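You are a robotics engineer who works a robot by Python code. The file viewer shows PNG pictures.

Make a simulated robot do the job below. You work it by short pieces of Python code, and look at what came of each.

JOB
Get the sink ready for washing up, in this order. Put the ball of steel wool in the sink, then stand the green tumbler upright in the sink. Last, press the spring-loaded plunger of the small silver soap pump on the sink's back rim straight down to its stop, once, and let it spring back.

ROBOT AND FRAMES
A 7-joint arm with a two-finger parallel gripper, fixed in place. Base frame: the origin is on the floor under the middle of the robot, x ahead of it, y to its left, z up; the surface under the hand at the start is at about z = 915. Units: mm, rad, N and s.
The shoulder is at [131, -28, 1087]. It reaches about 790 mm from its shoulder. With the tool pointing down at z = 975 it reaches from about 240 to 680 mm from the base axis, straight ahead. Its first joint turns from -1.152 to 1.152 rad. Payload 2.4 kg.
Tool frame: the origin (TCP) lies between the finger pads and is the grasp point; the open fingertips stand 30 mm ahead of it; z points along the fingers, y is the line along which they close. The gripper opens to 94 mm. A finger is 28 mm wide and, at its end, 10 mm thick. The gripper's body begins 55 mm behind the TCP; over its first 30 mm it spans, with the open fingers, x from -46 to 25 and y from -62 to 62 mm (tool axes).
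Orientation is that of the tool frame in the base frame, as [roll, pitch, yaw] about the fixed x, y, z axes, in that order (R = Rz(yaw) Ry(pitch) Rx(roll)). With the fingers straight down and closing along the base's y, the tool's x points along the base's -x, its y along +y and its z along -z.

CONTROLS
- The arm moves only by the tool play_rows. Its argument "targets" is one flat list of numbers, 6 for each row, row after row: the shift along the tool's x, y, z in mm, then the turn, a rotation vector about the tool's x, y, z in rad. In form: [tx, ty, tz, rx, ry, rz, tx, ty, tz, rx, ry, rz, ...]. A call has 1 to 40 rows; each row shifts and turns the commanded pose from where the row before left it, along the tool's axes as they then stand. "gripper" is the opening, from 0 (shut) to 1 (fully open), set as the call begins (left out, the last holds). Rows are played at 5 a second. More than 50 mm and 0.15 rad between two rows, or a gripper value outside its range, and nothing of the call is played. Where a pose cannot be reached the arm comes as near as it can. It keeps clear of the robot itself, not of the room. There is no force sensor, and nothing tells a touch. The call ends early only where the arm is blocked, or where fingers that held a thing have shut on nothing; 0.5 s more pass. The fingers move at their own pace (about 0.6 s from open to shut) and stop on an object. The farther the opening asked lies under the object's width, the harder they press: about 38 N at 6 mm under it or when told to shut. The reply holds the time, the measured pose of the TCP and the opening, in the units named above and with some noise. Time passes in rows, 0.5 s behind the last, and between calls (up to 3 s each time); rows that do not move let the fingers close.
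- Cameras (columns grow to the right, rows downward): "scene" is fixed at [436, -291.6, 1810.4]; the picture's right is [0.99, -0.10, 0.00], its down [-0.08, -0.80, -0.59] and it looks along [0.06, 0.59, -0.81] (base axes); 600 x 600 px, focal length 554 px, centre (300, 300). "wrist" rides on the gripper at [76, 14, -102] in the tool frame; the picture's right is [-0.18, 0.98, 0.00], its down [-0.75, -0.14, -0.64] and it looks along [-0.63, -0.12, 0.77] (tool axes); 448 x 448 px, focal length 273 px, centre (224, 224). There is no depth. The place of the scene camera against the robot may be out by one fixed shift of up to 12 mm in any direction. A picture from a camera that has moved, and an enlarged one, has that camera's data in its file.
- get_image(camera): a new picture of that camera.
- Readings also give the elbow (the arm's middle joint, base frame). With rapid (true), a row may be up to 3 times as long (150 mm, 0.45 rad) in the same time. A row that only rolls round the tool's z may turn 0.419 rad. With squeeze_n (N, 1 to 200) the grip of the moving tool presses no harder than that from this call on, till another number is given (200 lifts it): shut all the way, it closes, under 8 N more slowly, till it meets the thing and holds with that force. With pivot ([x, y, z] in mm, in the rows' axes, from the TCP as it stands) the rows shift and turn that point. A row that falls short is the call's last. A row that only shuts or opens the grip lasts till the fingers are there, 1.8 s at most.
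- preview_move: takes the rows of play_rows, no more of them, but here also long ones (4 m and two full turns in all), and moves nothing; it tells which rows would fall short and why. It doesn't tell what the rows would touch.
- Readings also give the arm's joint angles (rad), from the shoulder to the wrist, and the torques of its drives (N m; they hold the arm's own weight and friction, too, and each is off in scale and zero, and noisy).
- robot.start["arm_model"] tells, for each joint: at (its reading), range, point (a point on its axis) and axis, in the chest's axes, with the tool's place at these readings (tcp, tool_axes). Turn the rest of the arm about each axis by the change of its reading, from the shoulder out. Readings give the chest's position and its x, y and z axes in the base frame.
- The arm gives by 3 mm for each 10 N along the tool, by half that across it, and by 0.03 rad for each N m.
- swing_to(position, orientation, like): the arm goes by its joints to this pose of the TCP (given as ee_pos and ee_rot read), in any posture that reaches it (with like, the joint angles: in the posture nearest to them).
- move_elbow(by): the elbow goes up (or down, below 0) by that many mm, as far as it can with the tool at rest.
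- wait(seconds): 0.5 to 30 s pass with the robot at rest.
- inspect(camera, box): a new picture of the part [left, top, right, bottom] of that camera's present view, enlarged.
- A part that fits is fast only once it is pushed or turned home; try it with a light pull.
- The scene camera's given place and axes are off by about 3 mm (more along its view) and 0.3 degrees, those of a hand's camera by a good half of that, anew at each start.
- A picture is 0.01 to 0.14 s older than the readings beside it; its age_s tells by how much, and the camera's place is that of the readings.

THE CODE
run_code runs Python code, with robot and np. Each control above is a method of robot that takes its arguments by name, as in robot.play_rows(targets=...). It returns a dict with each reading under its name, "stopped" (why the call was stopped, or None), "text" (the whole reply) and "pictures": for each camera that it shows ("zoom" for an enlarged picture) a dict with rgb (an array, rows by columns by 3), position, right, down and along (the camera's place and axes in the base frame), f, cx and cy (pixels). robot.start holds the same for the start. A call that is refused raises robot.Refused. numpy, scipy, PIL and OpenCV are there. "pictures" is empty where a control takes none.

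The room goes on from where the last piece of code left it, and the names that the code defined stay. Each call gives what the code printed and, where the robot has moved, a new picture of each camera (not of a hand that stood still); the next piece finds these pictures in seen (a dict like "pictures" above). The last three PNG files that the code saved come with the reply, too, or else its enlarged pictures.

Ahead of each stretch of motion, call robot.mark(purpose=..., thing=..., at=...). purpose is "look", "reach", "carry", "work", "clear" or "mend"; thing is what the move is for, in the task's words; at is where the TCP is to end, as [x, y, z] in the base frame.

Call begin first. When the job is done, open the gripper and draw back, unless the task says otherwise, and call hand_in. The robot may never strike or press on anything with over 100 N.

Request:
begin()

```text
The code runs in /workdir/runs/start0.
clock: 0.0
ee_pos: [370.5, 29.1, 1340.5]
ee_rot: [3.14, 0.001, -3.141]
gripper_width: 93.9
joint angles: [0.213, -0.445, -0.065, 1.248, 0.0, 1.958, 0.232]
joint torques: [-0.45, 0.21, -2.45, -3.25, -0.02, 0.03, 0.02]
elbow: [138.4, -28.6, 1410.7]
chest position: [-0.3, 0.4, 1119.5]
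chest axes: [[1.0, -0.0002, 0.0], [0.0002, 1.0, 0.0], [0.0, 0.0, 1.0]]
at 0 s; pictures: scene, wrist
```

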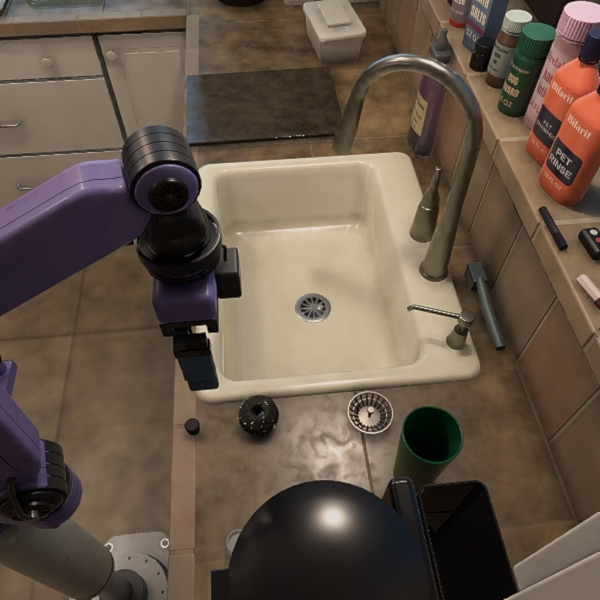

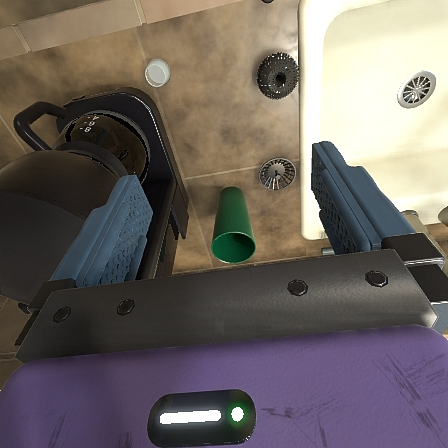

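```python
import numpy as np
from PIL import Image
np.set_printoptions(precision=3,suppress=True)
s=robot.start
for k,v in s.items():
    if k!='pictures': print(k,v)
for k,p in s['pictures'].items():
    print(k,{a:b for a,b in p.items() if a!='rgb'})
S0=s['pictures']['scene'];W0=s['pictures']['wrist']
z1=robot.inspect(camera='scene',box=[340,270,540,470])
z2=robot.inspect(camera='scene',box=[180,350,320,490])
z3=robot.inspect(camera='wrist',box=[180,30,420,270])
print(z1['text'])
```

```text
stopped None
text clock: 0.0
ee_pos: [370.5, 29.1, 1340.5]
ee_rot: [3.14, 0.001, -3.141]
gripper_width: 93.9
joint angles: [0.213, -0.445, -0.065, 1.248, 0.0, 1.958, 0.232]
joint torques: [-0.45, 0.21, -2.45, -3.25, -0.02, 0.03, 0.02]
elbow: [138.4, -28.6, 1410.7]
chest position: [-0.3, 0.4, 1119.5]
chest axes: [[1.0, -0.0002, 0.0], [0.0002, 1.0, 0.0], [0.0, 0.0, 1.0]]
clock 0.0
ee_pos [370.5, 29.1, 1340.5]
ee_rot [3.14, 0.001, -3.141]
gripper_width 93.9
joint angles [0.213, -0.445, -0.065, 1.248, 0.0, 1.958, 0.232]
joint torques [-0.45, 0.21, -2.45, -3.25, -0.02, 0.03, 0.02]
elbow [138.4, -28.6, 1410.7]
chest position [-0.3, 0.4, 1119.5]
chest axes [[1.0, -0.0002, 0.0], [0.0002, 1.0, 0.0], [0.0, 0.0, 1.0]]
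arm_model {'at': [0.21206, -0.44488, -0.06493, 1.24843, 0.0, 1.95843, 0.233], 'range': [[-1.11701, 1.11701], [-2.25147, 2.25147], [-1.46608, 2.05949], [0.03491, 2.56563], [-2.86234, 2.86234], [-2.00713, 2.00713], [-3.00197, 3.00197]], 'point': [[0.0, 0.0, -113.0], [131.0, -28.2, -33.0], [131.0, -28.2, 0.0], [138.3, -26.5, 292.3], [206.1, -10.4, 349.3], [370.8, 28.6, 418.4], [370.8, 28.6, 355.4]], 'axis': [[0.0, 0.0, -1.0], [0.0, 0.0, -1.0], [-0.2307, 0.973, 0.0], [-0.2307, 0.973, 0.0], [0.9009, 0.2136, 0.3778], [-0.2306, 0.973, 0.0], [-0.0002, -0.0001, -1.0]], 'slides': [False, False, False, False, False, False, False], 'tcp': [370.7, 28.6, 220.4], 'tool_axes': [[-1.0, 0.0002, 0.0002], [0.0002, 1.0, -0.0001], [-0.0002, -0.0001, -1.0]]}
scene {'position': array([ 436. , -291.6, 1810.4]), 'right': array([ 0.995, -0.1  ,  0.   ]), 'down': array([-0.08 , -0.802, -0.591]), 'along': array([ 0.059,  0.588, -0.806]), 'f': 553.6, 'cx': 300.0, 'cy': 300.0, 'age_s': 0.105}
wrist {'position': array([ 295.3,   42.7, 1442.4]), 'right': array([ 0.185,  0.983, -0.002]), 'down': array([ 0.754, -0.141,  0.642]), 'along': array([ 0.631, -0.12 , -0.767]), 'f': 273.2, 'cx': 224.0, 'cy': 224.0, 'age_s': 0.049}
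3.00 times; it has an f, cx and cy of its own
at 0 s; pictures: 002_zoom.png, 003_zoom.png, 004_zoom.png
```

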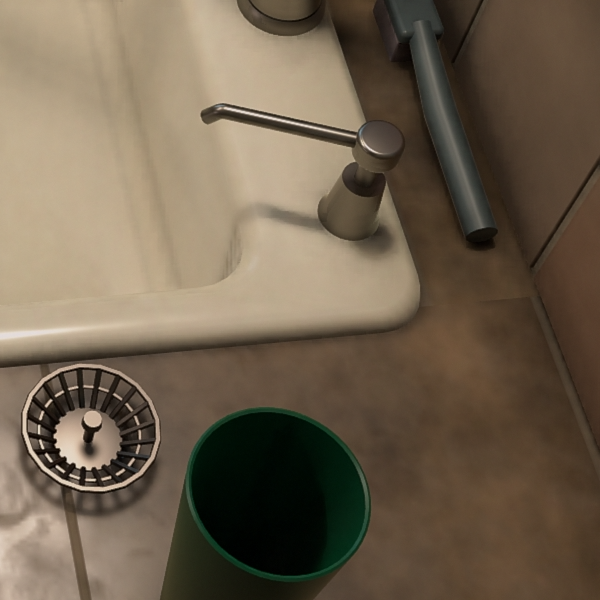

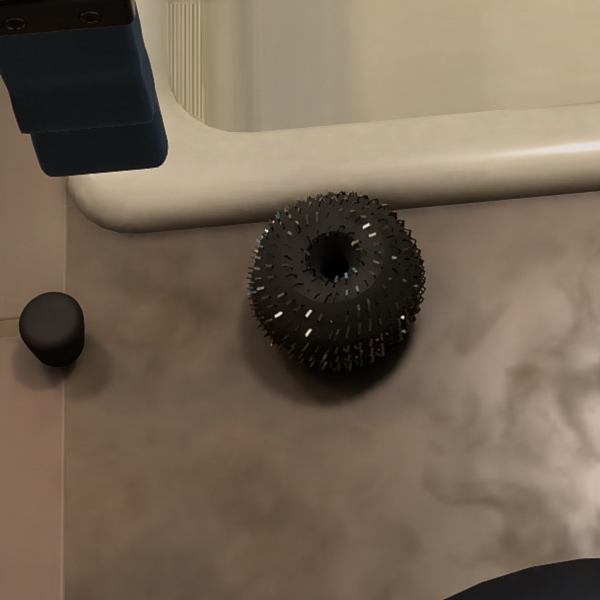

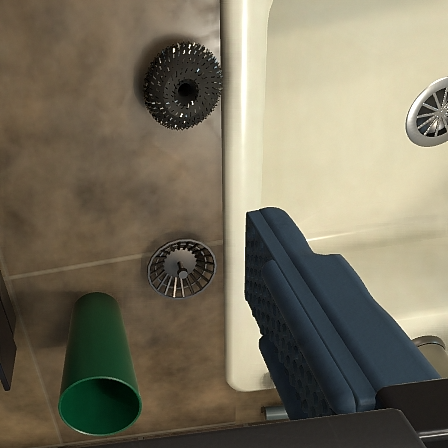

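```python
def ray(p,u,v):
    d=p['along']+p['right']*(u-p['cx'])/p['f']+p['down']*(v-p['cy'])/p['f']
    return np.array(p['position'],float),d/np.linalg.norm(d)
def atz(p,u,v,z):
    o,d=ray(p,u,v);return o+d*(z-o[2])/d[2]
def tri(*obs):
    A=np.zeros((3,3));b=np.zeros(3);rs=[]
    for p,u,v in obs:
        o,d=ray(p,u,v);M=np.eye(3)-np.outer(d,d);A+=M;b+=M@o;rs.append((o,M))
    x=np.linalg.solve(A,b)
    return x,[round(float(np.linalg.norm(M@(x-o))),1) for o,M in rs]
def proj(p,X):
    d=np.array(X,float)-p['position'];z=d@p['along']
    return np.stack([p['cx']+p['f']*(d@p['right'])/z,p['cy']+p['f']*(d@p['down'])/z],-1)
Z1=z1['pictures']['zoom'];Z2=z2['pictures']['zoom'];Z3=z3['pictures']['zoom']
print('wool hole',tri((Z2,334,254),(Z3,187,90)))
print('wool ctr',tri((Z2,336,281),(Z3,183,86)))
print('strainer knob',tri((Z1,92,419),(Z3,183,274)))
print('tumbler rim',tri((Z1,278,494),(Z3,100,405)))
print('drain',tri((S0,313,307),(W0,417,89)))
z4=robot.inspect(camera='scene',box=[370,380,490,500])
z5=robot.inspect(camera='wrist',box=[185,175,285,275])
z6=robot.inspect(camera='scene',box=[180,120,500,440])
```

```text
wool hole (array([407.577, 108.683, 968.59 ]), [1.9, 1.9])
wool ctr (array([407.812, 107.642, 948.154]), [2.9, 2.9])
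strainer knob (array([594.862,  97.162, 951.012]), [1.2, 1.2])
tumbler rim (array([ 649.876,   -7.217, 1080.723]), [1.0, 1.0])
drain (array([539.901, 448.238, 761.937]), [1.6, 1.6])
at 0 s; pictures: 005_zoom.png, 006_zoom.png, 007_zoom.png
```

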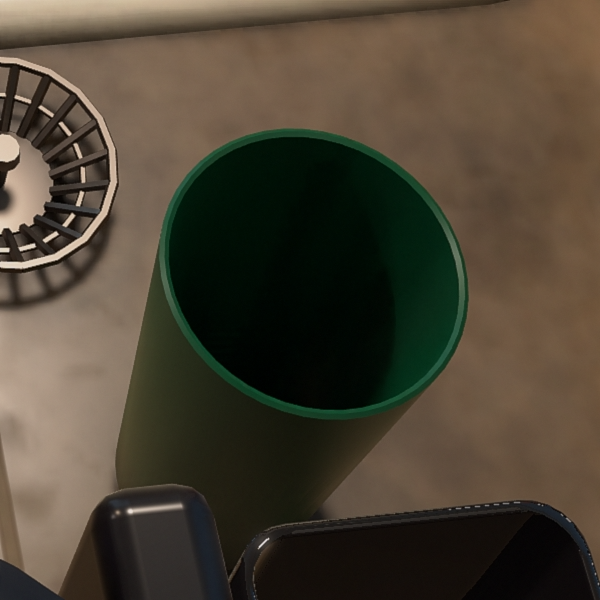

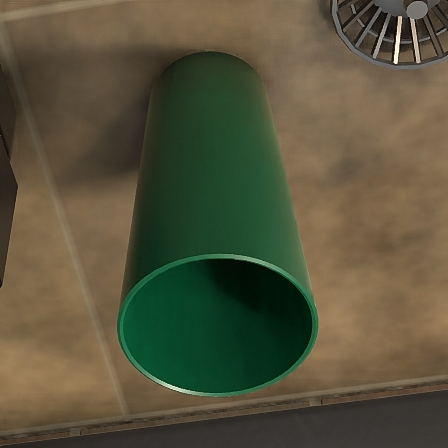

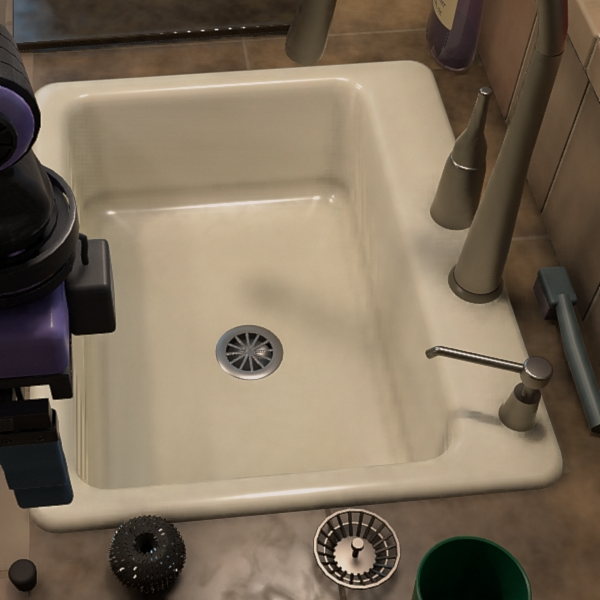

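```python
Z4=z4['pictures']['zoom'];Z5=z5['pictures']['zoom'];Z6=z6['pictures']['zoom']
from scipy.optimize import least_squares
from scipy.spatial.transform import Rotation as Rot, Slerp
import cv2
pts4=[(160,252),(171,201),(205,156),(250,134),(292,128),(350,139),(410,175),(450,226),(467,290),(455,347),(420,393),(380,412),(333,419),(280,411),(220,378),(180,326),(165,287)]
pts5=[(118,326),(126,295),(155,268),(190,256),(218,254),(260,260),(296,281),(318,322),(305,360),(270,386),(220,397),(170,388),(135,364)]
def circ_res(x,sets):
    r=[]
    for p,pts in sets:
        for u,v in pts:
            q=atz(p,u,v,x[2]);r.append(np.hypot(q[0]-x[0],q[1]-x[1])-x[3])
    return np.array(r)
f=least_squares(circ_res,[650,-7,1080,40],args=([(Z4,pts4),(Z5,pts5)],));print(f.x,np.abs(f.fun).max())
for nm,p,pts in (('s',Z4,pts4),('w',Z5,pts5)):
  for z in (1070,1080,1090):
    f=least_squares(lambda x:circ_res([x[0],x[1],z,x[2]],[(p,pts)]),[650,0,40]);print(nm,z,f.x,f.fun.std())
base5=[(153,85),(165,66),(185,54),(208,50),(235,55),(255,69),(265,88)]
for z in (910,915,920):
    f=least_squares(lambda x:circ_res([x[0],x[1],z,x[2]],[(Z5,base5)]),[650,0,35]);print('base',z,f.x,f.fun.std())
print('sink outer',[atz(Z6,*q,925) for q in [(35,525),(562,478),(420,60),(38,88)]])
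print('sink inner',[atz(Z6,*q,932) for q in [(80,488),(448,455),(360,78),(72,98)]])
print('sink floor',[atz(Z6,*q,765) for q in [(105,222),(335,205),(400,440)]])
print('faucet base',atz(Z6,476,281,932),'handle',atz(Z6,455,210,932),'pump base',atz(Z1,348,212,932))
print('cam in scene',proj(S0,W0['position']),proj(S0,s['ee_pos']))
Image.fromarray(S0['rgb']).resize((1200,1200),Image.LANCZOS).save('a.png')
Image.fromarray(W0['rgb']).resize((1120,1120),Image.LANCZOS).save('b.png')
```

```text
[ 648.673   -7.85  1085.629   41.727] 2.3224193488769984
s 1070 [652.482  -2.665  43.001] 0.26366426635311907
s 1080 [649.558  -6.568  42.42 ] 0.2601031606487314
s 1090 [646.634 -10.47   41.839] 0.25654205494433846
w 1070 [665.042  -8.67   43.063] 0.5217214604822075
w 1080 [655.114  -7.291  41.907] 0.5077117542393601
w 1090 [645.185  -5.911  40.75 ] 0.49370204799655915
base 910 [655.623  -8.076  30.268] 0.10482819882488478
base 915 [652.239  -7.599  29.984] 0.10384371160826747
base 920 [648.855  -7.122  29.699] 0.10285922439165117
sink outer [array([302.392, 155.874, 925.   ]), array([806.474, 155.223, 925.   ]), array([800.788, 779.037, 925.   ]), array([301.224, 773.289, 925.   ])]
sink inner [array([345.6  , 186.734, 932.   ]), array([700.956, 187.209, 932.   ]), array([713.727, 743.156, 932.   ]), array([345.13 , 741.486, 932.   ])]
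sink floor [array([369.268, 680.928, 765.   ]), array([685.512, 681.076, 765.   ]), array([700.235, 303.445, 765.   ])]
faucet base [780.576 398.03  932.   ] handle [782.043 504.129 932.   ] pump base [780.433 226.511 932.   ]
cam in scene [102.311 255.026] [204.673 325.238]
at 0 s; pictures: a.png, b.png
```

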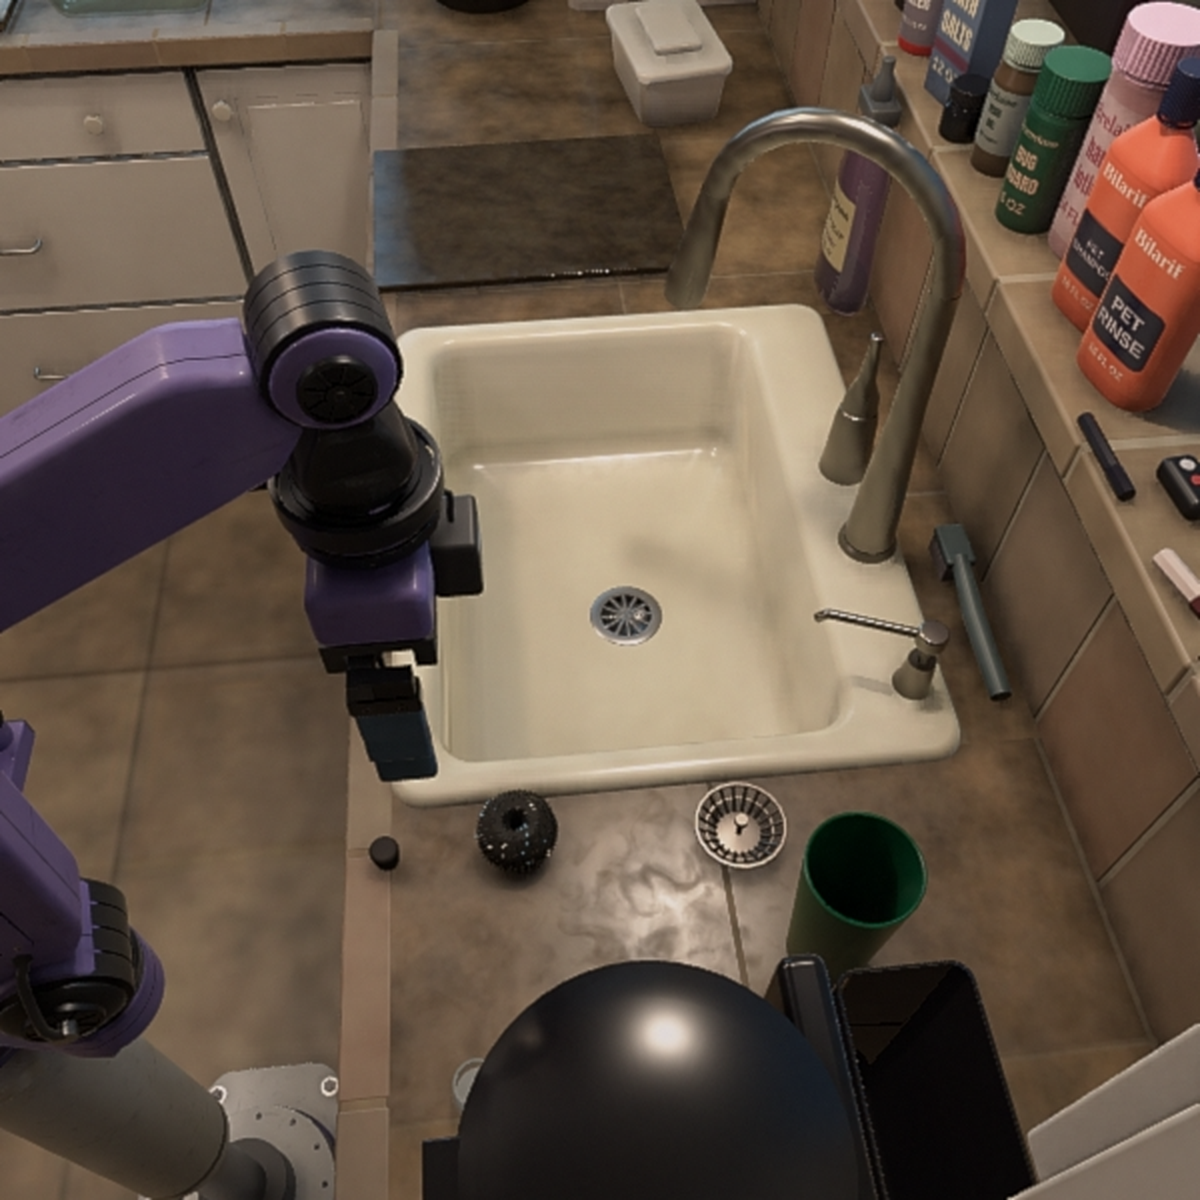

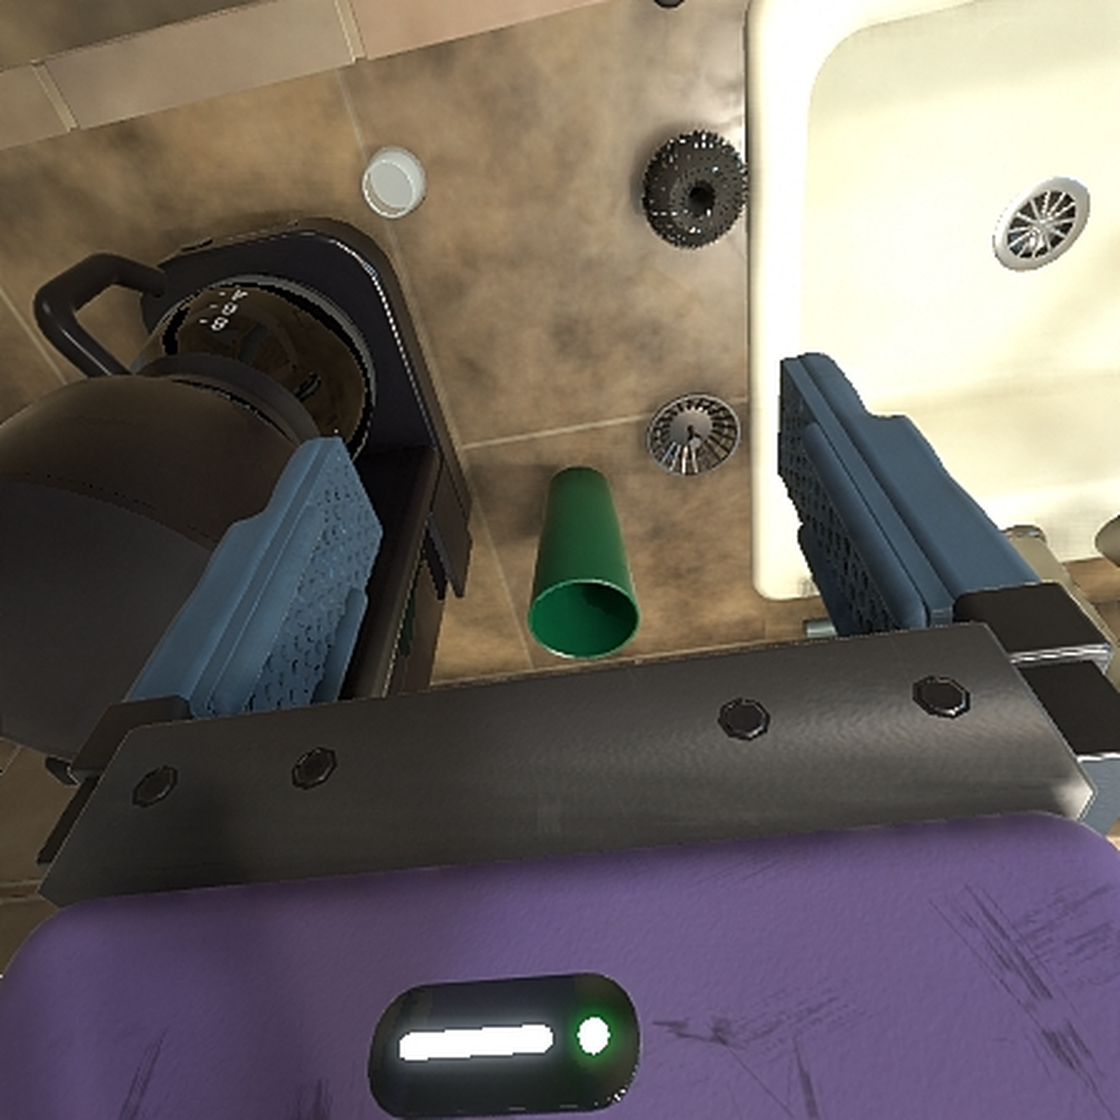

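```python
print('coffee base edge',[atz(W0,u/2.5,v/2.5,920) for u,v in [(390,270),(470,500),(465,595)]])
for z in (1200,1250,1300): print('coffee top',z,[atz(S0,u/2,v/2,z) for u,v in [(655,962),(805,958),(960,962)]])
def aty(p,u,v,y):
    o,d=ray(p,u,v);return o+d*(y-o[1])/d[1]
print('faucet',[aty(S0,u/2,v/2,398) for u,v in [(685,298),(730,160),(820,120),(945,250),(870,530)]])
print('pump top',aty(Z1,380,138,226.5))
print('knob',atz(Z2,52,330,930))
print('wool w',np.linalg.norm(atz(Z2,248,285,945)-atz(Z2,426,277,945)),np.linalg.norm(atz(Z3,183,42,945)-atz(Z3,183,130,945)))
for z in (940,945,950):print(z,atz(Z2,336,281,z),atz(Z3,183,86,z))
R0=np.array([[-1,0,0],[0,1,0],[0,0,-1.]])
def ori(yaw,tilt=0,roll=0):
    return Rot.from_euler('z',yaw,degrees=True).as_matrix()@Rot.from_euler('y',-tilt,degrees=True).as_matrix()@R0@Rot.from_euler('z',roll,degrees=True).as_matrix()
cmd={'p':np.array(s['ee_pos'],float),'R':Rot.from_euler('xyz',s['ee_rot']).as_matrix()}
from scipy.interpolate import PchipInterpolator
from scipy.ndimage import gaussian_filter1d
def plan(wps,step=40,rstep=0.12,blend=25,start=None,ramp=3):
    st=start or cmd
    P=np.array([st['p']]+[np.array(w[0],float) for w in wps]);Rs=Rot.from_matrix([st['R']]+[w[1] for w in wps])
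    L=[max(np.linalg.norm(P[i+1]-P[i]),(Rs[i].inv()*Rs[i+1]).magnitude()/rstep*step,1e-3) for i in range(len(wps))]
    T=np.r_[0,np.cumsum(L)];N=2000;t=np.linspace(0,T[-1],N)
    Q=np.stack([np.interp(t,T,P[:,k]) for k in range(3)],1)
    V=(Rs[0].inv()*Slerp(T,Rs)(np.clip(t,0,T[-1]))).as_rotvec()
    X=np.c_[Q,V]
    if len(wps)>1 and blend>0:
        Xp=np.r_[2*X[0]-X[:0:-1],X,2*X[-1]-X[-2::-1]]
        X=gaussian_filter1d(Xp,blend/T[-1]*N,axis=0)[N-1:2*N-1]
    n=1
    while True:
        i=np.arange(n);w=np.minimum(1,np.minimum((i+.7)/ramp,(n-i-.5)/ramp))
        if w.sum()*step>=T[-1]:break
        n+=1
    u=np.cumsum(w)/w.sum()*T[-1]
    Y=np.stack([np.interp(u,t,X[:,k]) for k in range(6)],1)
    poses=[(y[:3],(Rs[0]*Rot.from_rotvec(y[3:])).as_matrix()) for y in Y]
    rows=[];p,R=st['p'],st['R']
    for q,Rq in poses:
        rows.append(np.r_[R.T@(q-p),Rot.from_matrix(R.T@Rq).as_rotvec()]);p,R=q,Rq
    return np.array(rows),poses
def flat(r):return [float(x) for x in np.array(r).ravel()]
def prev(wps,**k):
    rows,poses=plan(wps,**k);print(len(rows),'rows:',robot.preview_move(targets=flat(rows))['text']);return poses
log=[]
def go(wps,kw={},**k):
    rows,poses=plan(wps,**k)
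    r=robot.play_rows(targets=flat(rows),**kw);log.append(r)
    cmd['p'],cmd['R']=poses[-1]
    print(r['text']);print('stopped',r['stopped'],'err',np.array(r['ee_pos'])-cmd['p'],(Rot.from_euler('xyz',r['ee_rot'])*Rot.from_matrix(cmd['R']).inv()).as_rotvec())
    return r
ps=prev([([408,108,1100],ori(75)),([408,108,1030],ori(75))])
```

```text
coffee base edge [array([ 428.389, -110.552,  920.   ]), array([ 638.208, -107.735,  920.   ]), array([ 753.66 , -145.091,  920.   ])]
coffee top 1200 [array([ 486.046,  -95.634, 1200.   ]), array([ 568.806, -101.688, 1200.   ]), array([ 653.387, -112.368, 1200.   ])]
coffee top 1250 [array([ 481.947, -111.686, 1250.   ]), array([ 557.927, -117.244, 1250.   ]), array([ 635.58 , -127.049, 1250.   ])]
coffee top 1300 [array([ 477.847, -127.738, 1300.   ]), array([ 547.049, -132.801, 1300.   ]), array([ 617.773, -141.731, 1300.   ])]
faucet [array([ 571.487,  398.   , 1253.887]), array([ 595.813,  398.   , 1370.274]), array([ 655.212,  398.   , 1396.385]), array([ 771.22 ,  398.   , 1283.522]), array([779.824, 398.   , 947.662])]
pump top [ 780.67  226.5  1013.06]
knob [292.568 104.241 930.   ]
wool w 69.74565744759491 69.83869158391286
940 [405.362 109.248 940.   ] [412.073 110.649 940.   ]
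945 [405.538 106.945 945.   ] [410.911 109.972 945.   ]
950 [405.714 104.643 950.   ] [409.749 109.296 950.   ]
16 rows: every row is in reach
at 0 s; pictures: scene, wrist
```

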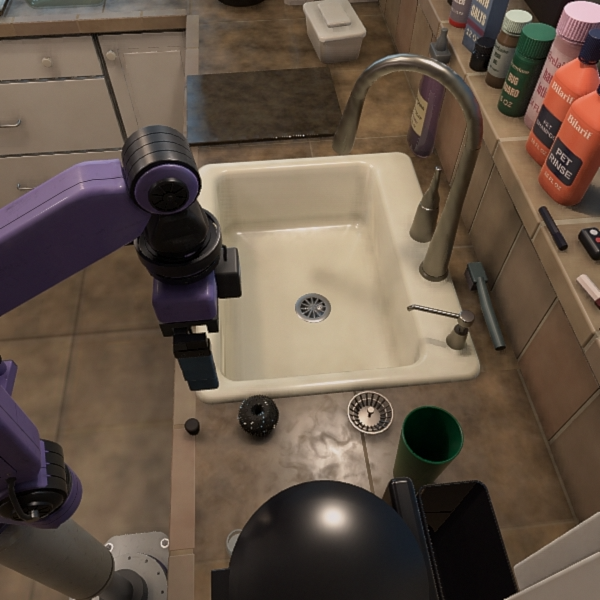

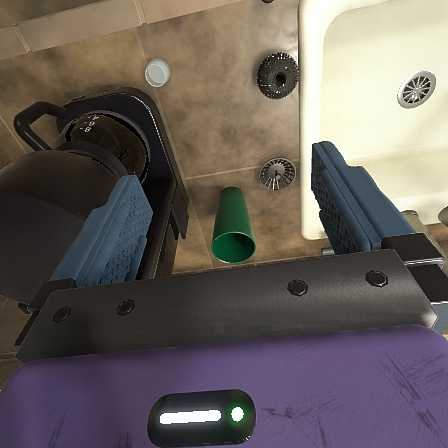

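```python
robot.mark(purpose='reach',thing='ball of steel wool',at=[408,108,951])
r=go([([408,108,1110],ori(70)),([408,108,1030],ori(70))],step=44,rstep=0.135,kw=dict(gripper=1.0))
```

```text
clock: 3.3
ee_pos: [406.2, 108.6, 1030.6]
ee_rot: [3.14, -0.005, -1.923]
gripper_width: 93.9
joint angles: [0.271, -0.75, 0.26, 2.07, -0.002, 0.815, -0.74]
joint torques: [0.01, -0.13, -3.94, -2.71, -0.05, -0.04, -0.04]
elbow: [217.9, 10.7, 1396.5]
joints allow a turn about the tool's z of: [4.014, -2.269]
chest position: [-0.3, 0.4, 1119.5]
chest axes: [[1.0, 0.0, 0.0], [0.0, 1.0, 0.0], [0.0, 0.0, 1.0]]
stopped None err [-1.8  0.6  0.6] [-0.004  0.003 -0.003]
at 3 s; pictures: scene, wrist
```

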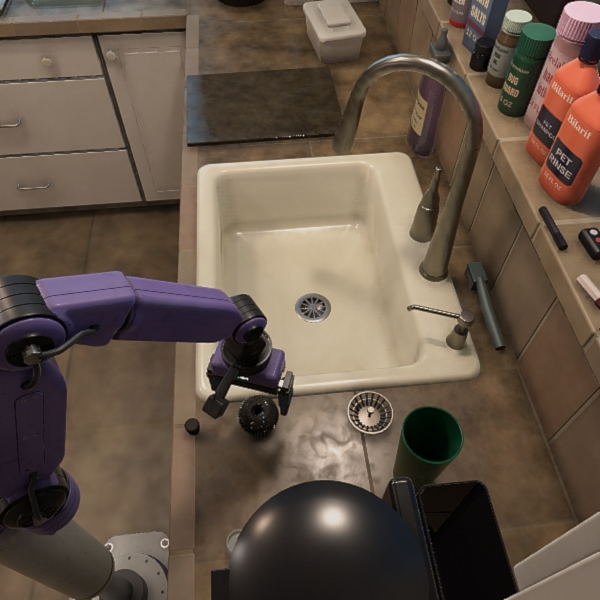

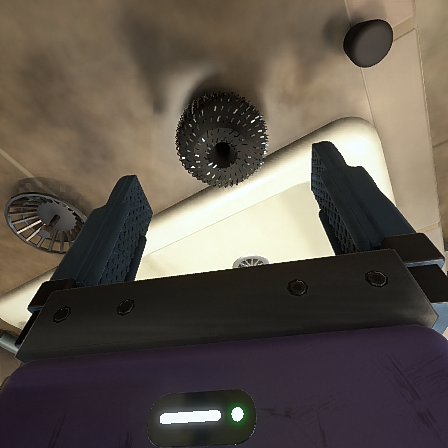

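```python
W1=seen['wrist'];S1=seen['scene']
print('hole',tri((W1,222.5,151.5),(Z3,187,90),(Z2,334,254)))
print('ctr',tri((W1,222,139.5),(Z3,183,86),(Z2,336,281)))
for z in (936,940,944):print(atz(W1,222,139.5,z),np.linalg.norm(atz(W1,176,139.5,z)-atz(W1,268,139.5,z)))
for z in (960,965):print(atz(W1,222.5,151.5,z))
print('knob',tri((W1,373,43),(Z2,52,323)))
z7=robot.inspect(camera='scene',box=[170,280,330,440]);Z7=z7['pictures']['zoom']
z8=robot.inspect(camera='wrist',box=[150,70,300,220]);Z8=z8['pictures']['zoom']
print(proj(Z7,W1['position']))
```

```text
hole (array([407.611, 108.633, 968.328]), [0.2, 1.9, 1.8])
ctr (array([407.826, 107.726, 948.793]), [0.5, 2.7, 3.2])
[410.8   112.823 936.   ] 68.98373038074462
[409.929 111.4   940.   ] 67.58941546653045
[409.058 109.977 944.   ] 66.19510055231635
[409.612 111.689 960.   ]
[408.407 109.697 965.   ]
knob (array([288.15 , 119.863, 900.533]), [0.7, 0.7])
[202.848 461.496]
at 3 s; pictures: 012_zoom.png, 013_zoom.png
```

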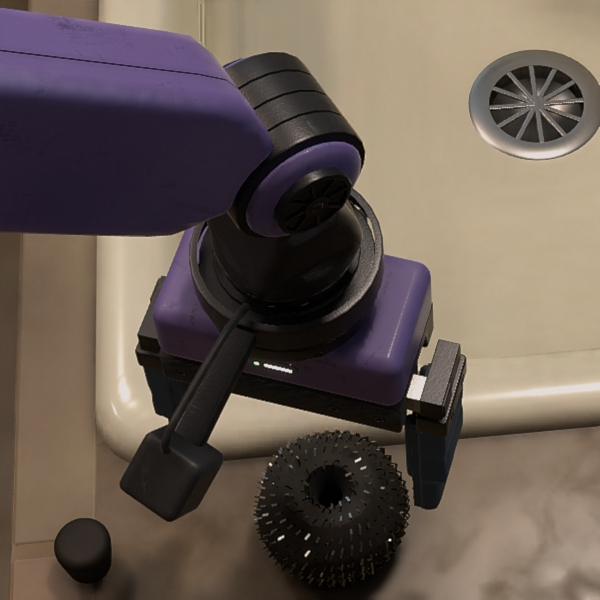

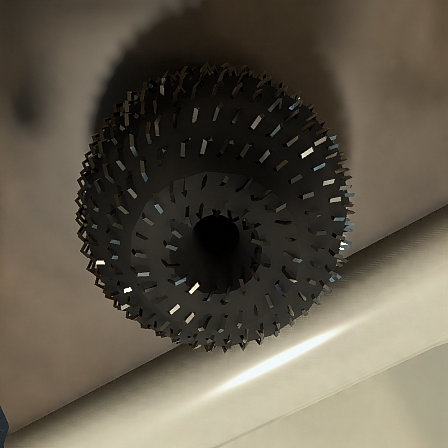

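```python
robot.mark(purpose='reach',thing='ball of steel wool',at=[409,109,954])
r=go([([409.5,109,954],ori(70))],step=32,ramp=2)
r=robot.play_rows(targets=[0]*6,gripper=0.0,squeeze_n=15);print(r['text'])
```

```text
clock: 4.8
ee_pos: [409.5, 108.9, 954.7]
ee_rot: [3.14, -0.005, -1.923]
gripper_width: 93.9
joint angles: [0.272, -0.749, 0.464, 2.131, -0.002, 0.55, -0.744]
joint torques: [-0.73, 0.17, -4.57, -2.17, -0.03, -0.03, 0.08]
elbow: [266.4, 35.4, 1369.7]
joints allow a turn about the tool's z of: [4.014, -2.269]
chest position: [-0.3, 0.4, 1119.5]
chest axes: [[1.0, 0.0, 0.0], [0.0, 1.0, 0.0], [0.0, 0.0, 1.0]]
stopped None err [ 0.  -0.1  0.7] [-0.004  0.003 -0.003]
clock: 6.8
ee_pos: [409.1, 107.9, 955.7]
ee_rot: [3.14, -0.005, -1.922]
gripper_width: 66.4
joint angles: [0.272, -0.749, 0.463, 2.131, -0.002, 0.552, -0.744]
joint torques: [-0.48, 0.14, -4.5, -2.21, -0.06, 0.02, 0.05]
elbow: [265.5, 34.1, 1370.8]
joints allow a turn about the tool's z of: [4.014, -2.269]
chest position: [-0.3, 0.4, 1119.5]
chest axes: [[1.0, 0.0, 0.0], [0.0, 1.0, 0.0], [0.0, 0.0, 1.0]]
at 7 s; pictures: scene, wrist
```

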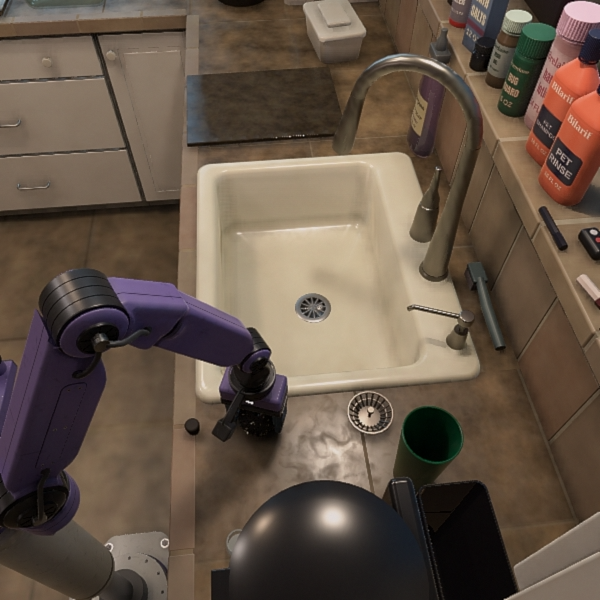

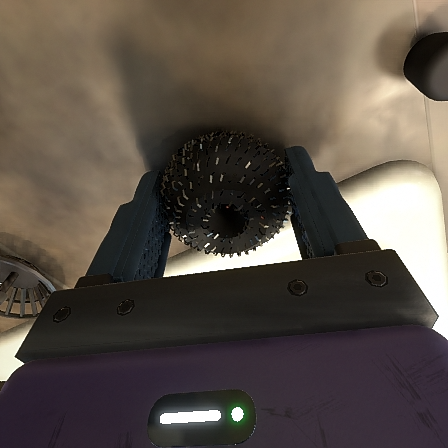

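```python
W2=seen['wrist']
wps=[([410,112,1025],ori(70)),([445,330,1025],ori(70)),([455,450,940],ori(70)),([455,450,865],ori(70))]
ps=prev(wps,step=44)
print(np.array([p for p,_ in ps]))
robot.mark(purpose='carry',thing='ball of steel wool',at=[455,450,805])
r=go(wps,step=44)
```

```text
15 rows: every row is in reach
[[ 409.577  109.466  963.772]
 [ 409.85   111.126  986.948]
 [ 411.561  121.737 1015.326]
 [ 416.843  154.625 1024.555]
 [ 423.458  195.824 1024.998]
 [ 430.14   237.441 1025.   ]
 [ 436.805  279.029 1024.898]
 [ 442.963  319.647 1021.564]
 [ 447.118  356.438 1005.491]
 [ 450.077  390.938  981.817]
 [ 452.847  424.16   956.944]
 [ 454.649  445.787  926.037]
 [ 454.98   449.761  892.977]
 [ 454.999  449.983  872.016]
 [ 455.     450.     865.   ]]
clock: 10.3
ee_pos: [455.0, 449.7, 864.8]
ee_rot: [3.14, -0.005, -1.922]
gripper_width: 66.4
joint angles: [-0.361, -0.522, 1.237, 0.923, 0.0, 0.983, -0.339]
joint torques: [-0.54, 0.32, -7.94, -3.33, -0.04, 0.09, 0.0]
elbow: [308.3, 265.0, 1192.4]
joints allow a turn about the tool's z of: [3.491, -2.618]
chest position: [-0.3, 0.4, 1119.5]
chest axes: [[1.0, 0.0, 0.0], [0.0, 1.0, 0.0], [0.0, 0.0, 1.0]]
stopped None err [-0.  -0.3 -0.2] [-0.004  0.003 -0.002]
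at 10 s; pictures: scene, wrist
```

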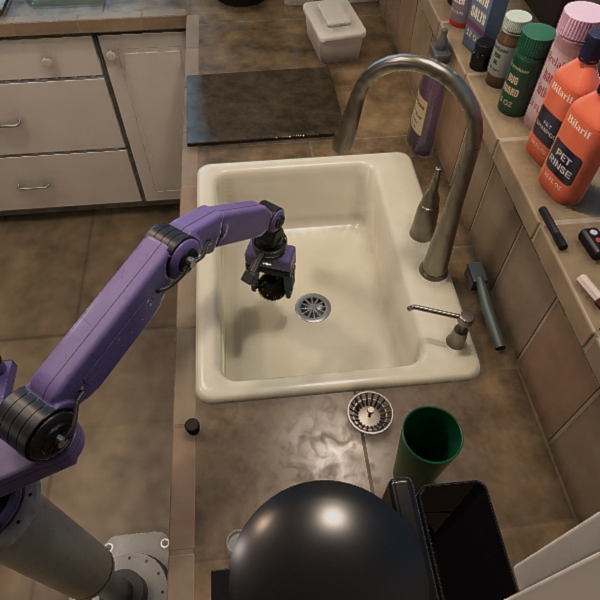

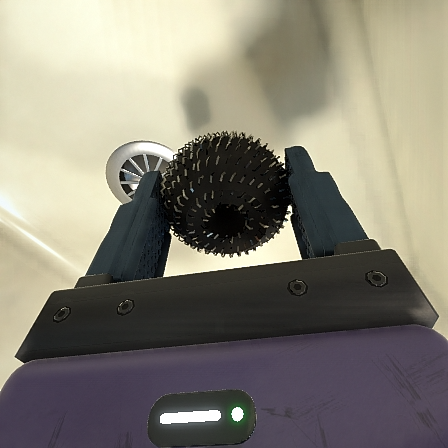

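```python
W3=seen['wrist'];S3=seen['scene']
Z9=robot.inspect(camera='wrist',box=[95,125,195,225])['pictures']['zoom']
Z10=robot.inspect(camera='scene',box=[240,240,340,340])['pictures']['zoom']
Image.fromarray(Z9['rgb']).save('a.png');Image.fromarray(Z10['rgb']).save('b.png')
Image.fromarray(W0['rgb']).crop((388,59,448,119)).resize((600,600),Image.BICUBIC).save('c.png')
```

```text
at 10 s; pictures: a.png, b.png, c.png
```

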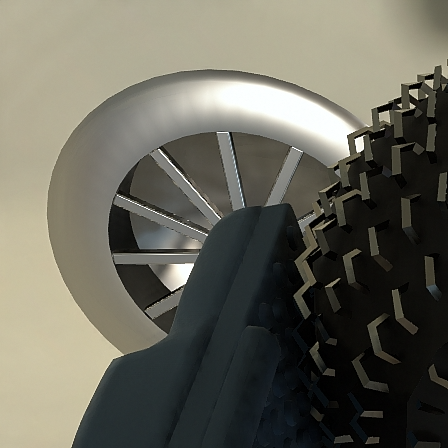

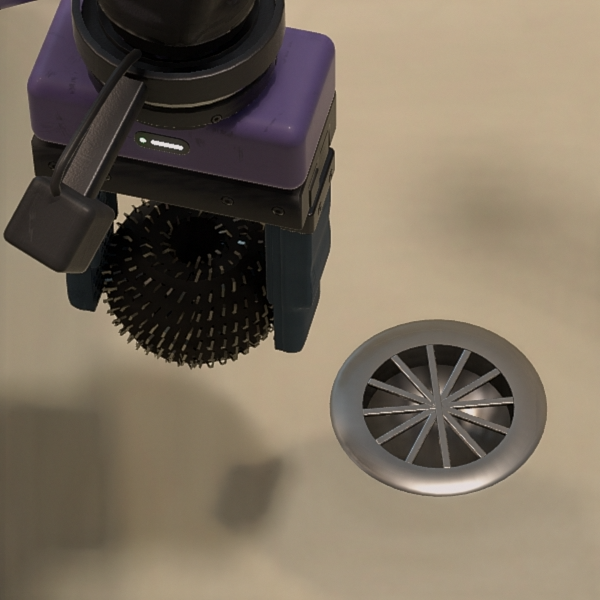

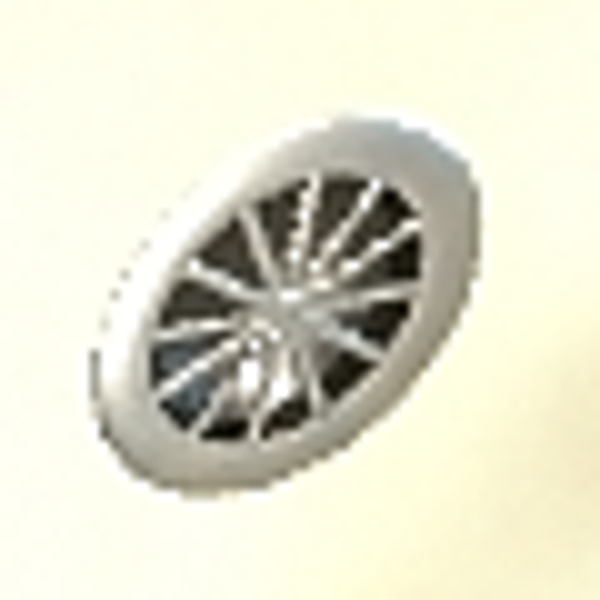

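```python
a=[(48,215),(55,165),(80,122),(120,92),(170,74),(215,69),(270,76),(320,95),(358,122),(60,270),(85,315),(120,351)]
b=[(331,408),(345,364),(385,331),(438,319),(490,330),(532,364),(547,409),(532,454),(495,484),(442,496),(385,484),(346,452)]
c=[(388+u/10,59+v/10) for u,v in [(93,385),(125,468),(205,497),(320,465),(430,365),(480,240),(455,150),(370,113)]]
for sets in ([(Z9,a),(Z10,b)],[(Z9,a),(W0,c)],[(Z9,a),(Z10,b),(W0,c)]):
    f=least_squares(circ_res,[540,448,762,42],args=(sets,));print(f.x,np.abs(f.fun).max())
for nm,p,pts in (('w',Z9,a),('s',Z10,b),('w0',W0,c)):
  for z in (750,760,770):
    f=least_squares(lambda x:circ_res([x[0],x[1],z,x[2]],[(p,pts)]),[540,448,40]);print(nm,z,f.x,f.fun.std())
```

```text
[544.285 463.856 741.574  41.922] 3.006714914585096
[555.738 468.371 724.684  42.95 ] 1.423839602311034
[546.058 462.173 741.103  41.526] 5.669058067213356
w 750 [541.102 461.011  39.502] 0.19169606251950733
w 760 [535.362 457.411  37.679] 0.18284991288778796
w 770 [529.621 453.811  35.856] 0.1740037632560584
s 750 [541.913 456.556  42.417] 0.14872855977478305
s 760 [540.914 449.5    42.017] 0.14732598942609001
s 770 [539.915 442.445  41.617] 0.145923419077411
w0 750 [546.14  452.826  41.439] 0.13958197197892347
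w0 760 [542.517 446.903  40.84 ] 0.1375660567279336
w0 770 [538.894 440.98   40.242] 0.13555014147695468
at 10 s; pictures: none, as the robot has not moved
```

```python
def tool_of(r):return np.array(r['ee_pos'],float),Rot.from_euler('xyz',r['ee_rot']).as_matrix()
def isscene(p):return abs(p['position'][2]-1810.4)<1
def corr(p,c):
    q=dict(p);M=np.stack([p['right'],p['down'],p['along']],1)
    k=c[:6] if isscene(p) else c[6:12]
    q['position']=p['position']+M@k[:3];M=M@Rot.from_rotvec(k[3:]*1e-3).as_matrix()
    q['right'],q['down'],q['along']=M.T;return q
PT={'hole':[(Z8,216,236),(Z3,187,90),(Z2,334,258)],'strainer':[(Z1,92,419),(Z3,183,274)]}
CI={'drain':([548,465,735,42],[(Z9,a),(Z10,b),(W0,c)]),'rim':([649,-8,1085,42],[(Z4,pts4),(Z5,pts5)])}
T0=tool_of(s);T1=tool_of(log[0]);T3=tool_of(log[2])
TP=[[(W0,T0,62,314.5),(Z10,T3,278,211)],[(W0,T0,126,307),(Z10,T3,228,201)],[(W0,T0,377,278),(Z10,T3,52,164)],[(W0,T0,237.5,414),(Z10,T3,142,140),(Z7,T1,256,363)]]
def ba(show=True):
    x0=np.r_[np.zeros(12),np.concatenate([tri(*o)[0] for o in PT.values()]),np.concatenate([v[0] for v in CI.values()]),np.tile([25,0,-65.],len(TP))]
    def pr(p,X,u,v,cc):
        o,d=ray(corr(p,cc),u,v);e=X-o;return np.cross(e,d)/(0.6+0.0012*np.linalg.norm(e))
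    def res(x):
        cc=x[:12];r=[cc/np.array([7,7,8,5,5,5,1.8,1.8,2.5,3,3,3])];i=12
        for o in PT.values():
            for p,u,v in o:r.append(pr(p,x[i:i+3],u,v,cc))
            i+=3
        for _,sets in CI.values():
            for p,pts in sets:
                r.append(circ_res(x[i:i+4],[(corr(p,cc),pts)])/(0.4+0.001*np.linalg.norm(x[i:i+3]-p['position']))*np.sqrt(3/len(pts)))
            i+=4
        for o in TP:
            for p,T,u,v in o:r.append(pr(p,T[0]+T[1]@x[i:i+3],u,v,cc))
            i+=3
        return np.concatenate(r)
    f=least_squares(res,x0);sd=np.sqrt(np.diag(np.linalg.inv(f.jac.T@f.jac)))
    print('cost',f.cost,'cam',f.x[:12]);i=12
    for k in PT:print(k,f.x[i:i+3],sd[i:i+3]);i+=3
    for k in CI:print(k,f.x[i:i+4],sd[i:i+4]);i+=4
    print(f.x[i:].reshape(-1,3));return f.x[:12]
CC=ba()
for z in (910,915,920):
    f=least_squares(lambda x:circ_res([x[0],x[1],z,x[2]],[(corr(Z5,CC),base5)]),[650,0,35]);print('base',z,f.x)
```

```text
cost 2.620725951706747 cam [ 3.707 -0.788  1.324 -2.171  2.742  0.891 -0.584 -1.046 -1.726  1.03
  1.332  0.92 ]
hole [411.466 113.626 947.016] [1.368 2.002 5.857]
strainer [602.45  100.462 936.93 ] [2.963 1.932 5.915]
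drain [550.593 465.449 732.234  42.686] [2.23  1.941 3.798 0.639]
rim [ 655.557   -7.174 1077.604   42.306] [2.906 1.51  3.922 0.561]
[[ 21.83  -40.271 -62.726]
 [ 21.655 -22.513 -62.481]
 [ 20.046  39.742 -61.045]
 [ 24.894   5.908 -88.138]]
base 910 [653.495  -7.343  30.295]
base 915 [650.117  -6.875  30.011]
base 920 [646.738  -6.408  29.727]
at 10 s; pictures: none, as the robot has not moved
```

```python
robot.mark(purpose='carry',thing='ball of steel wool',at=[458,450,777])
r=go([([458,450,777],ori(70))],step=24,ramp=3)
Z11=robot.inspect(camera='scene',box=[235,250,335,350])['pictures']['zoom']
```

```text
clock: 12.0
ee_pos: [458.3, 448.8, 774.9]
ee_rot: [3.14, -0.005, -1.922]
gripper_width: 66.4
joint angles: [-0.424, -0.442, 1.475, 0.773, 0.0, 0.897, -0.356]
joint torques: [-0.35, 0.15, -8.28, -2.97, 0.0, -0.12, -0.03]
elbow: [311.4, 275.9, 1122.4]
joints allow a turn about the tool's z of: [3.491, -2.618]
chest position: [-0.3, 0.4, 1119.5]
chest axes: [[1.0, 0.0, 0.0], [0.0, 1.0, 0.0], [0.0, 0.0, 1.0]]
stopped None err [ 0.3 -1.2 -2.1] [-0.004  0.003 -0.002]
at 12 s; pictures: scene, wrist, 023_zoom.png
```

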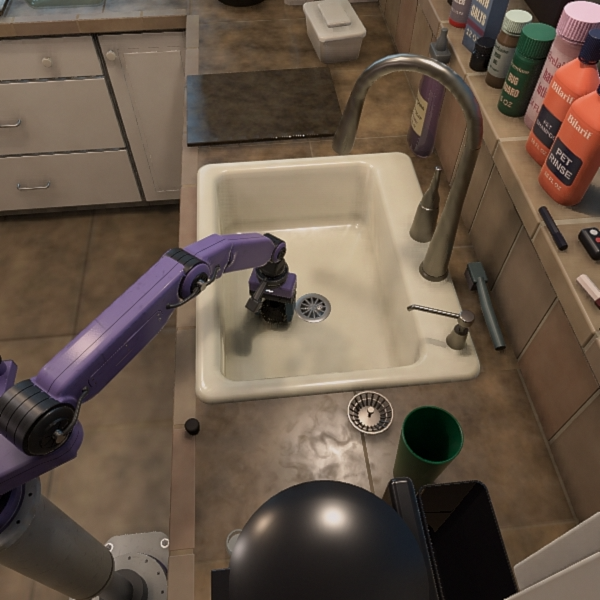

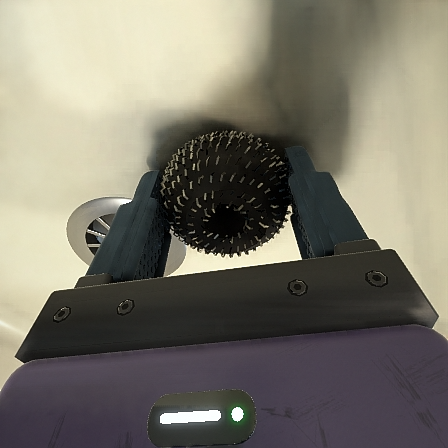

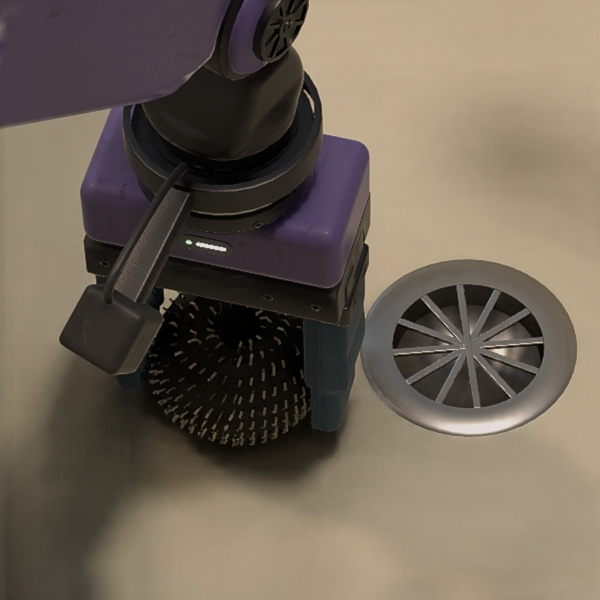

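```python
W4=seen['wrist']
Z12=robot.inspect(camera='wrist',box=[60,170,200,310])['pictures']['zoom']
print(W4['position'],Z12['position'],W3['position'],Z9['position'])
```

```text
[419.2 382.9 878.2] [419.2 382.9 878.2] [416.7 383.  966.7] [416.7 383.  966.7]
at 12 s; pictures: 025_zoom.png
```

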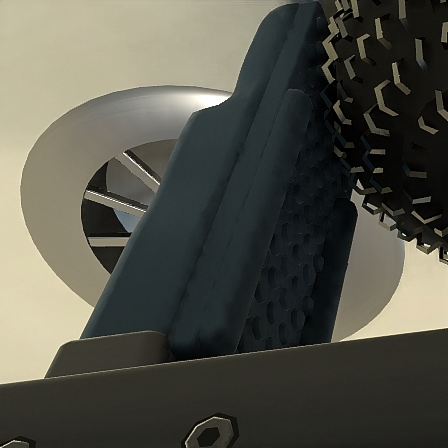

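```python
d=[(21,195),(28,158),(50,126),(85,103),(125,90),(170,85),(222,90),(30,238),(55,275),(90,305),(404,255),(397,287),(375,318),(345,337)]
CI['drain'][1].append((Z12,d))
T4=tool_of(log[3])
for o,q in zip(TP,[(316,307),(268,298),(104,263),(189,242)]):o.append((Z11,T4,*q))
CC=ba()
f=least_squares(circ_res,[540,448,732,42],args=([(Z9,a),(Z12,d)],));print(f.x,np.abs(f.fun).max())
```

```text
cost 6.117176735454595 cam [ 3.086  0.345  3.218 -1.101  3.162 -0.13  -0.594 -1.401 -2.602  0.581
  1.59   0.89 ]
hole [411.553 114.096 945.164] [1.349 1.969 5.73 ]
strainer [602.154 100.791 937.095] [2.887 1.897 5.854]
drain [549.126 464.565 735.173  42.468] [1.61  1.53  2.676 0.449]
rim [ 654.893   -6.943 1078.229   42.267] [2.833 1.478 3.873 0.557]
[[ 23.166 -39.522 -63.649]
 [ 23.303 -21.764 -63.611]
 [ 20.633  40.198 -61.288]
 [ 25.145   6.079 -88.498]]
[548.918 466.22  736.247  41.995] 0.46988669682536255
at 12 s; pictures: none, as the robot has not moved
```

```python
RG=ori(0,12)
G=np.array([654,-7,1062.])
pre=G-RG[:,2]*78
w1=[([458,450,850],ori(70)),([456,420,920],ori(66))]
w2=[([455,300,1040],ori(48,3)),([618,20,1175],ori(3,12)),(pre,RG)]
ps=prev(w1+w2,step=44,rstep=.135)
robot.mark(purpose='clear',thing='ball of steel wool',at=[456,420,920])
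r=robot.play_rows(targets=[0]*6,gripper=1.0);print(r['gripper_width'])
r=go(w1,step=42,ramp=2)
Image.fromarray(r['pictures']['wrist']['rgb']).save('a.png')
robot.mark(purpose='reach',thing='green tumbler',at=[float(x) for x in G])
r=go(w2,step=44,rstep=.135)
```

```text
20 rows: every row is in reach
94.0
clock: 14.8
ee_pos: [454.3, 419.1, 919.7]
ee_rot: [3.138, -0.005, -1.987]
gripper_width: 94.0
joint angles: [-0.298, -0.56, 1.035, 1.131, 0.002, 0.979, -0.297]
joint torques: [-0.58, 0.26, -7.38, -3.19, -0.06, 0.15, -0.03]
elbow: [298.3, 239.4, 1246.2]
joints allow a turn about the tool's z of: [3.316, -2.793]
chest position: [-0.3, 0.4, 1119.5]
chest axes: [[1.0, 0.0, 0.0], [0.0, 1.0, 0.0], [0.0, 0.0, 1.0]]
stopped None err [-1.7 -0.9 -0.3] [-0.003  0.005  0.003]
Traceback (most recent call last):
  File "code15", line 11, in <module>
    Image.fromarray(r['pictures']['wrist']['rgb']).save('a.png')
                    ~~~~~~~~~~~~~^^^^^^^^^
KeyError: 'wrist'
at 15 s; pictures: scene, wrist
```

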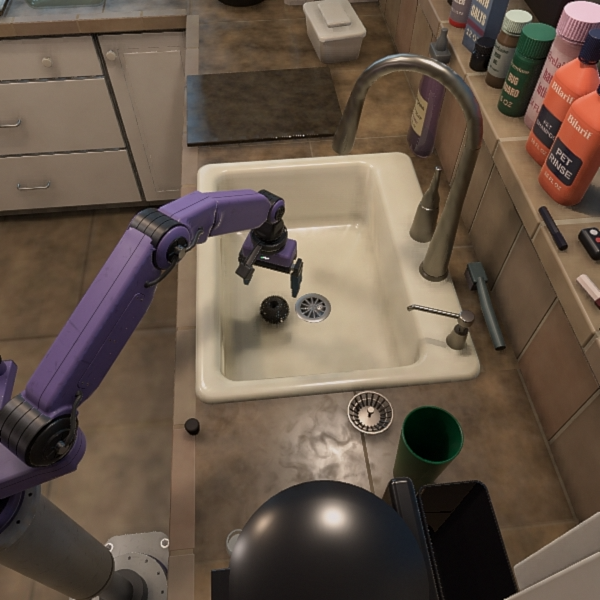

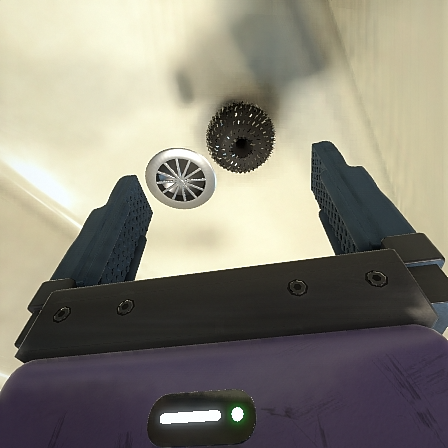

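```python
W5=seen['wrist']
PT['drainc']=[(W5,181,180),(Z10,439,407),(W0,416.8,89.6)]
robot.mark(purpose='reach',thing='green tumbler',at=[float(x) for x in G])
r=go(w2,step=44,rstep=.135)
```

```text
clock: 18.3
ee_pos: [636.0, -7.0, 1137.2]
ee_rot: [-3.14, 0.208, 3.14]
gripper_width: 94.0
joint angles: [0.202, -0.243, 0.641, 1.052, -0.009, 1.243, 0.045]
joint torques: [-0.53, 0.19, -6.83, -3.52, -0.08, -0.44, 0.02]
elbow: [325.2, -22.2, 1338.0]
joints allow a turn about the tool's z of: [3.142, -3.142]
chest position: [-0.3, 0.4, 1119.5]
chest axes: [[1.0, 0.0, 0.0], [0.0, 1.0, 0.0], [0.0, 0.0, 1.0]]
stopped None err [-1.783 -0.    -1.096] [-0.002  0.001 -0.002]
at 18 s; pictures: scene, wrist
```

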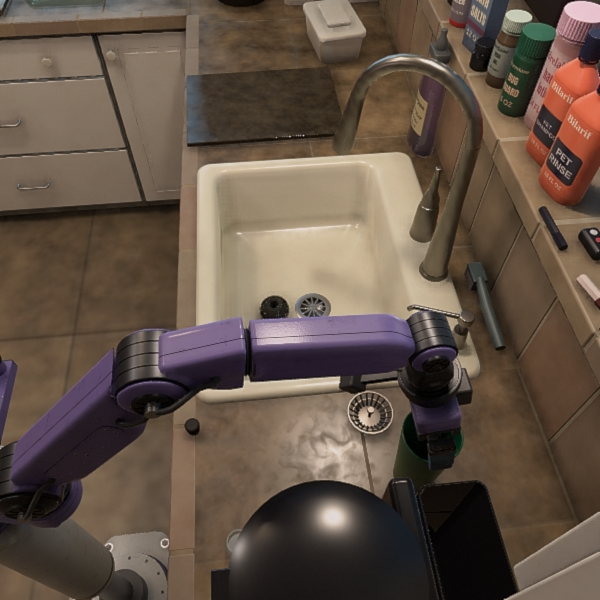

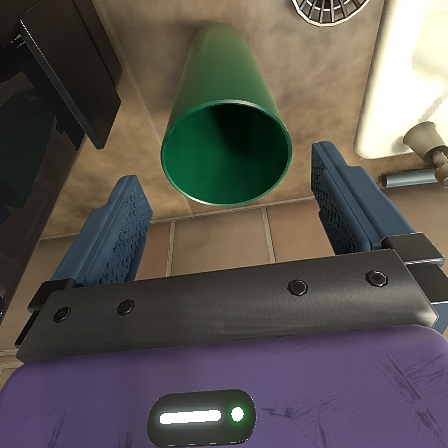

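```python
W6=seen['wrist'];S6=seen['scene'];T6=tool_of(log[-1])
Z13=robot.inspect(camera='wrist',box=[126,14,326,214])['pictures']['zoom']
Z14=robot.inspect(camera='wrist',box=[358,110,448,200])['pictures']['zoom']
Z15=robot.inspect(camera='scene',box=[395,275,495,375])['pictures']['zoom']
```

```text
at 18 s; pictures: 032_zoom.png, 033_zoom.png, 034_zoom.png
```

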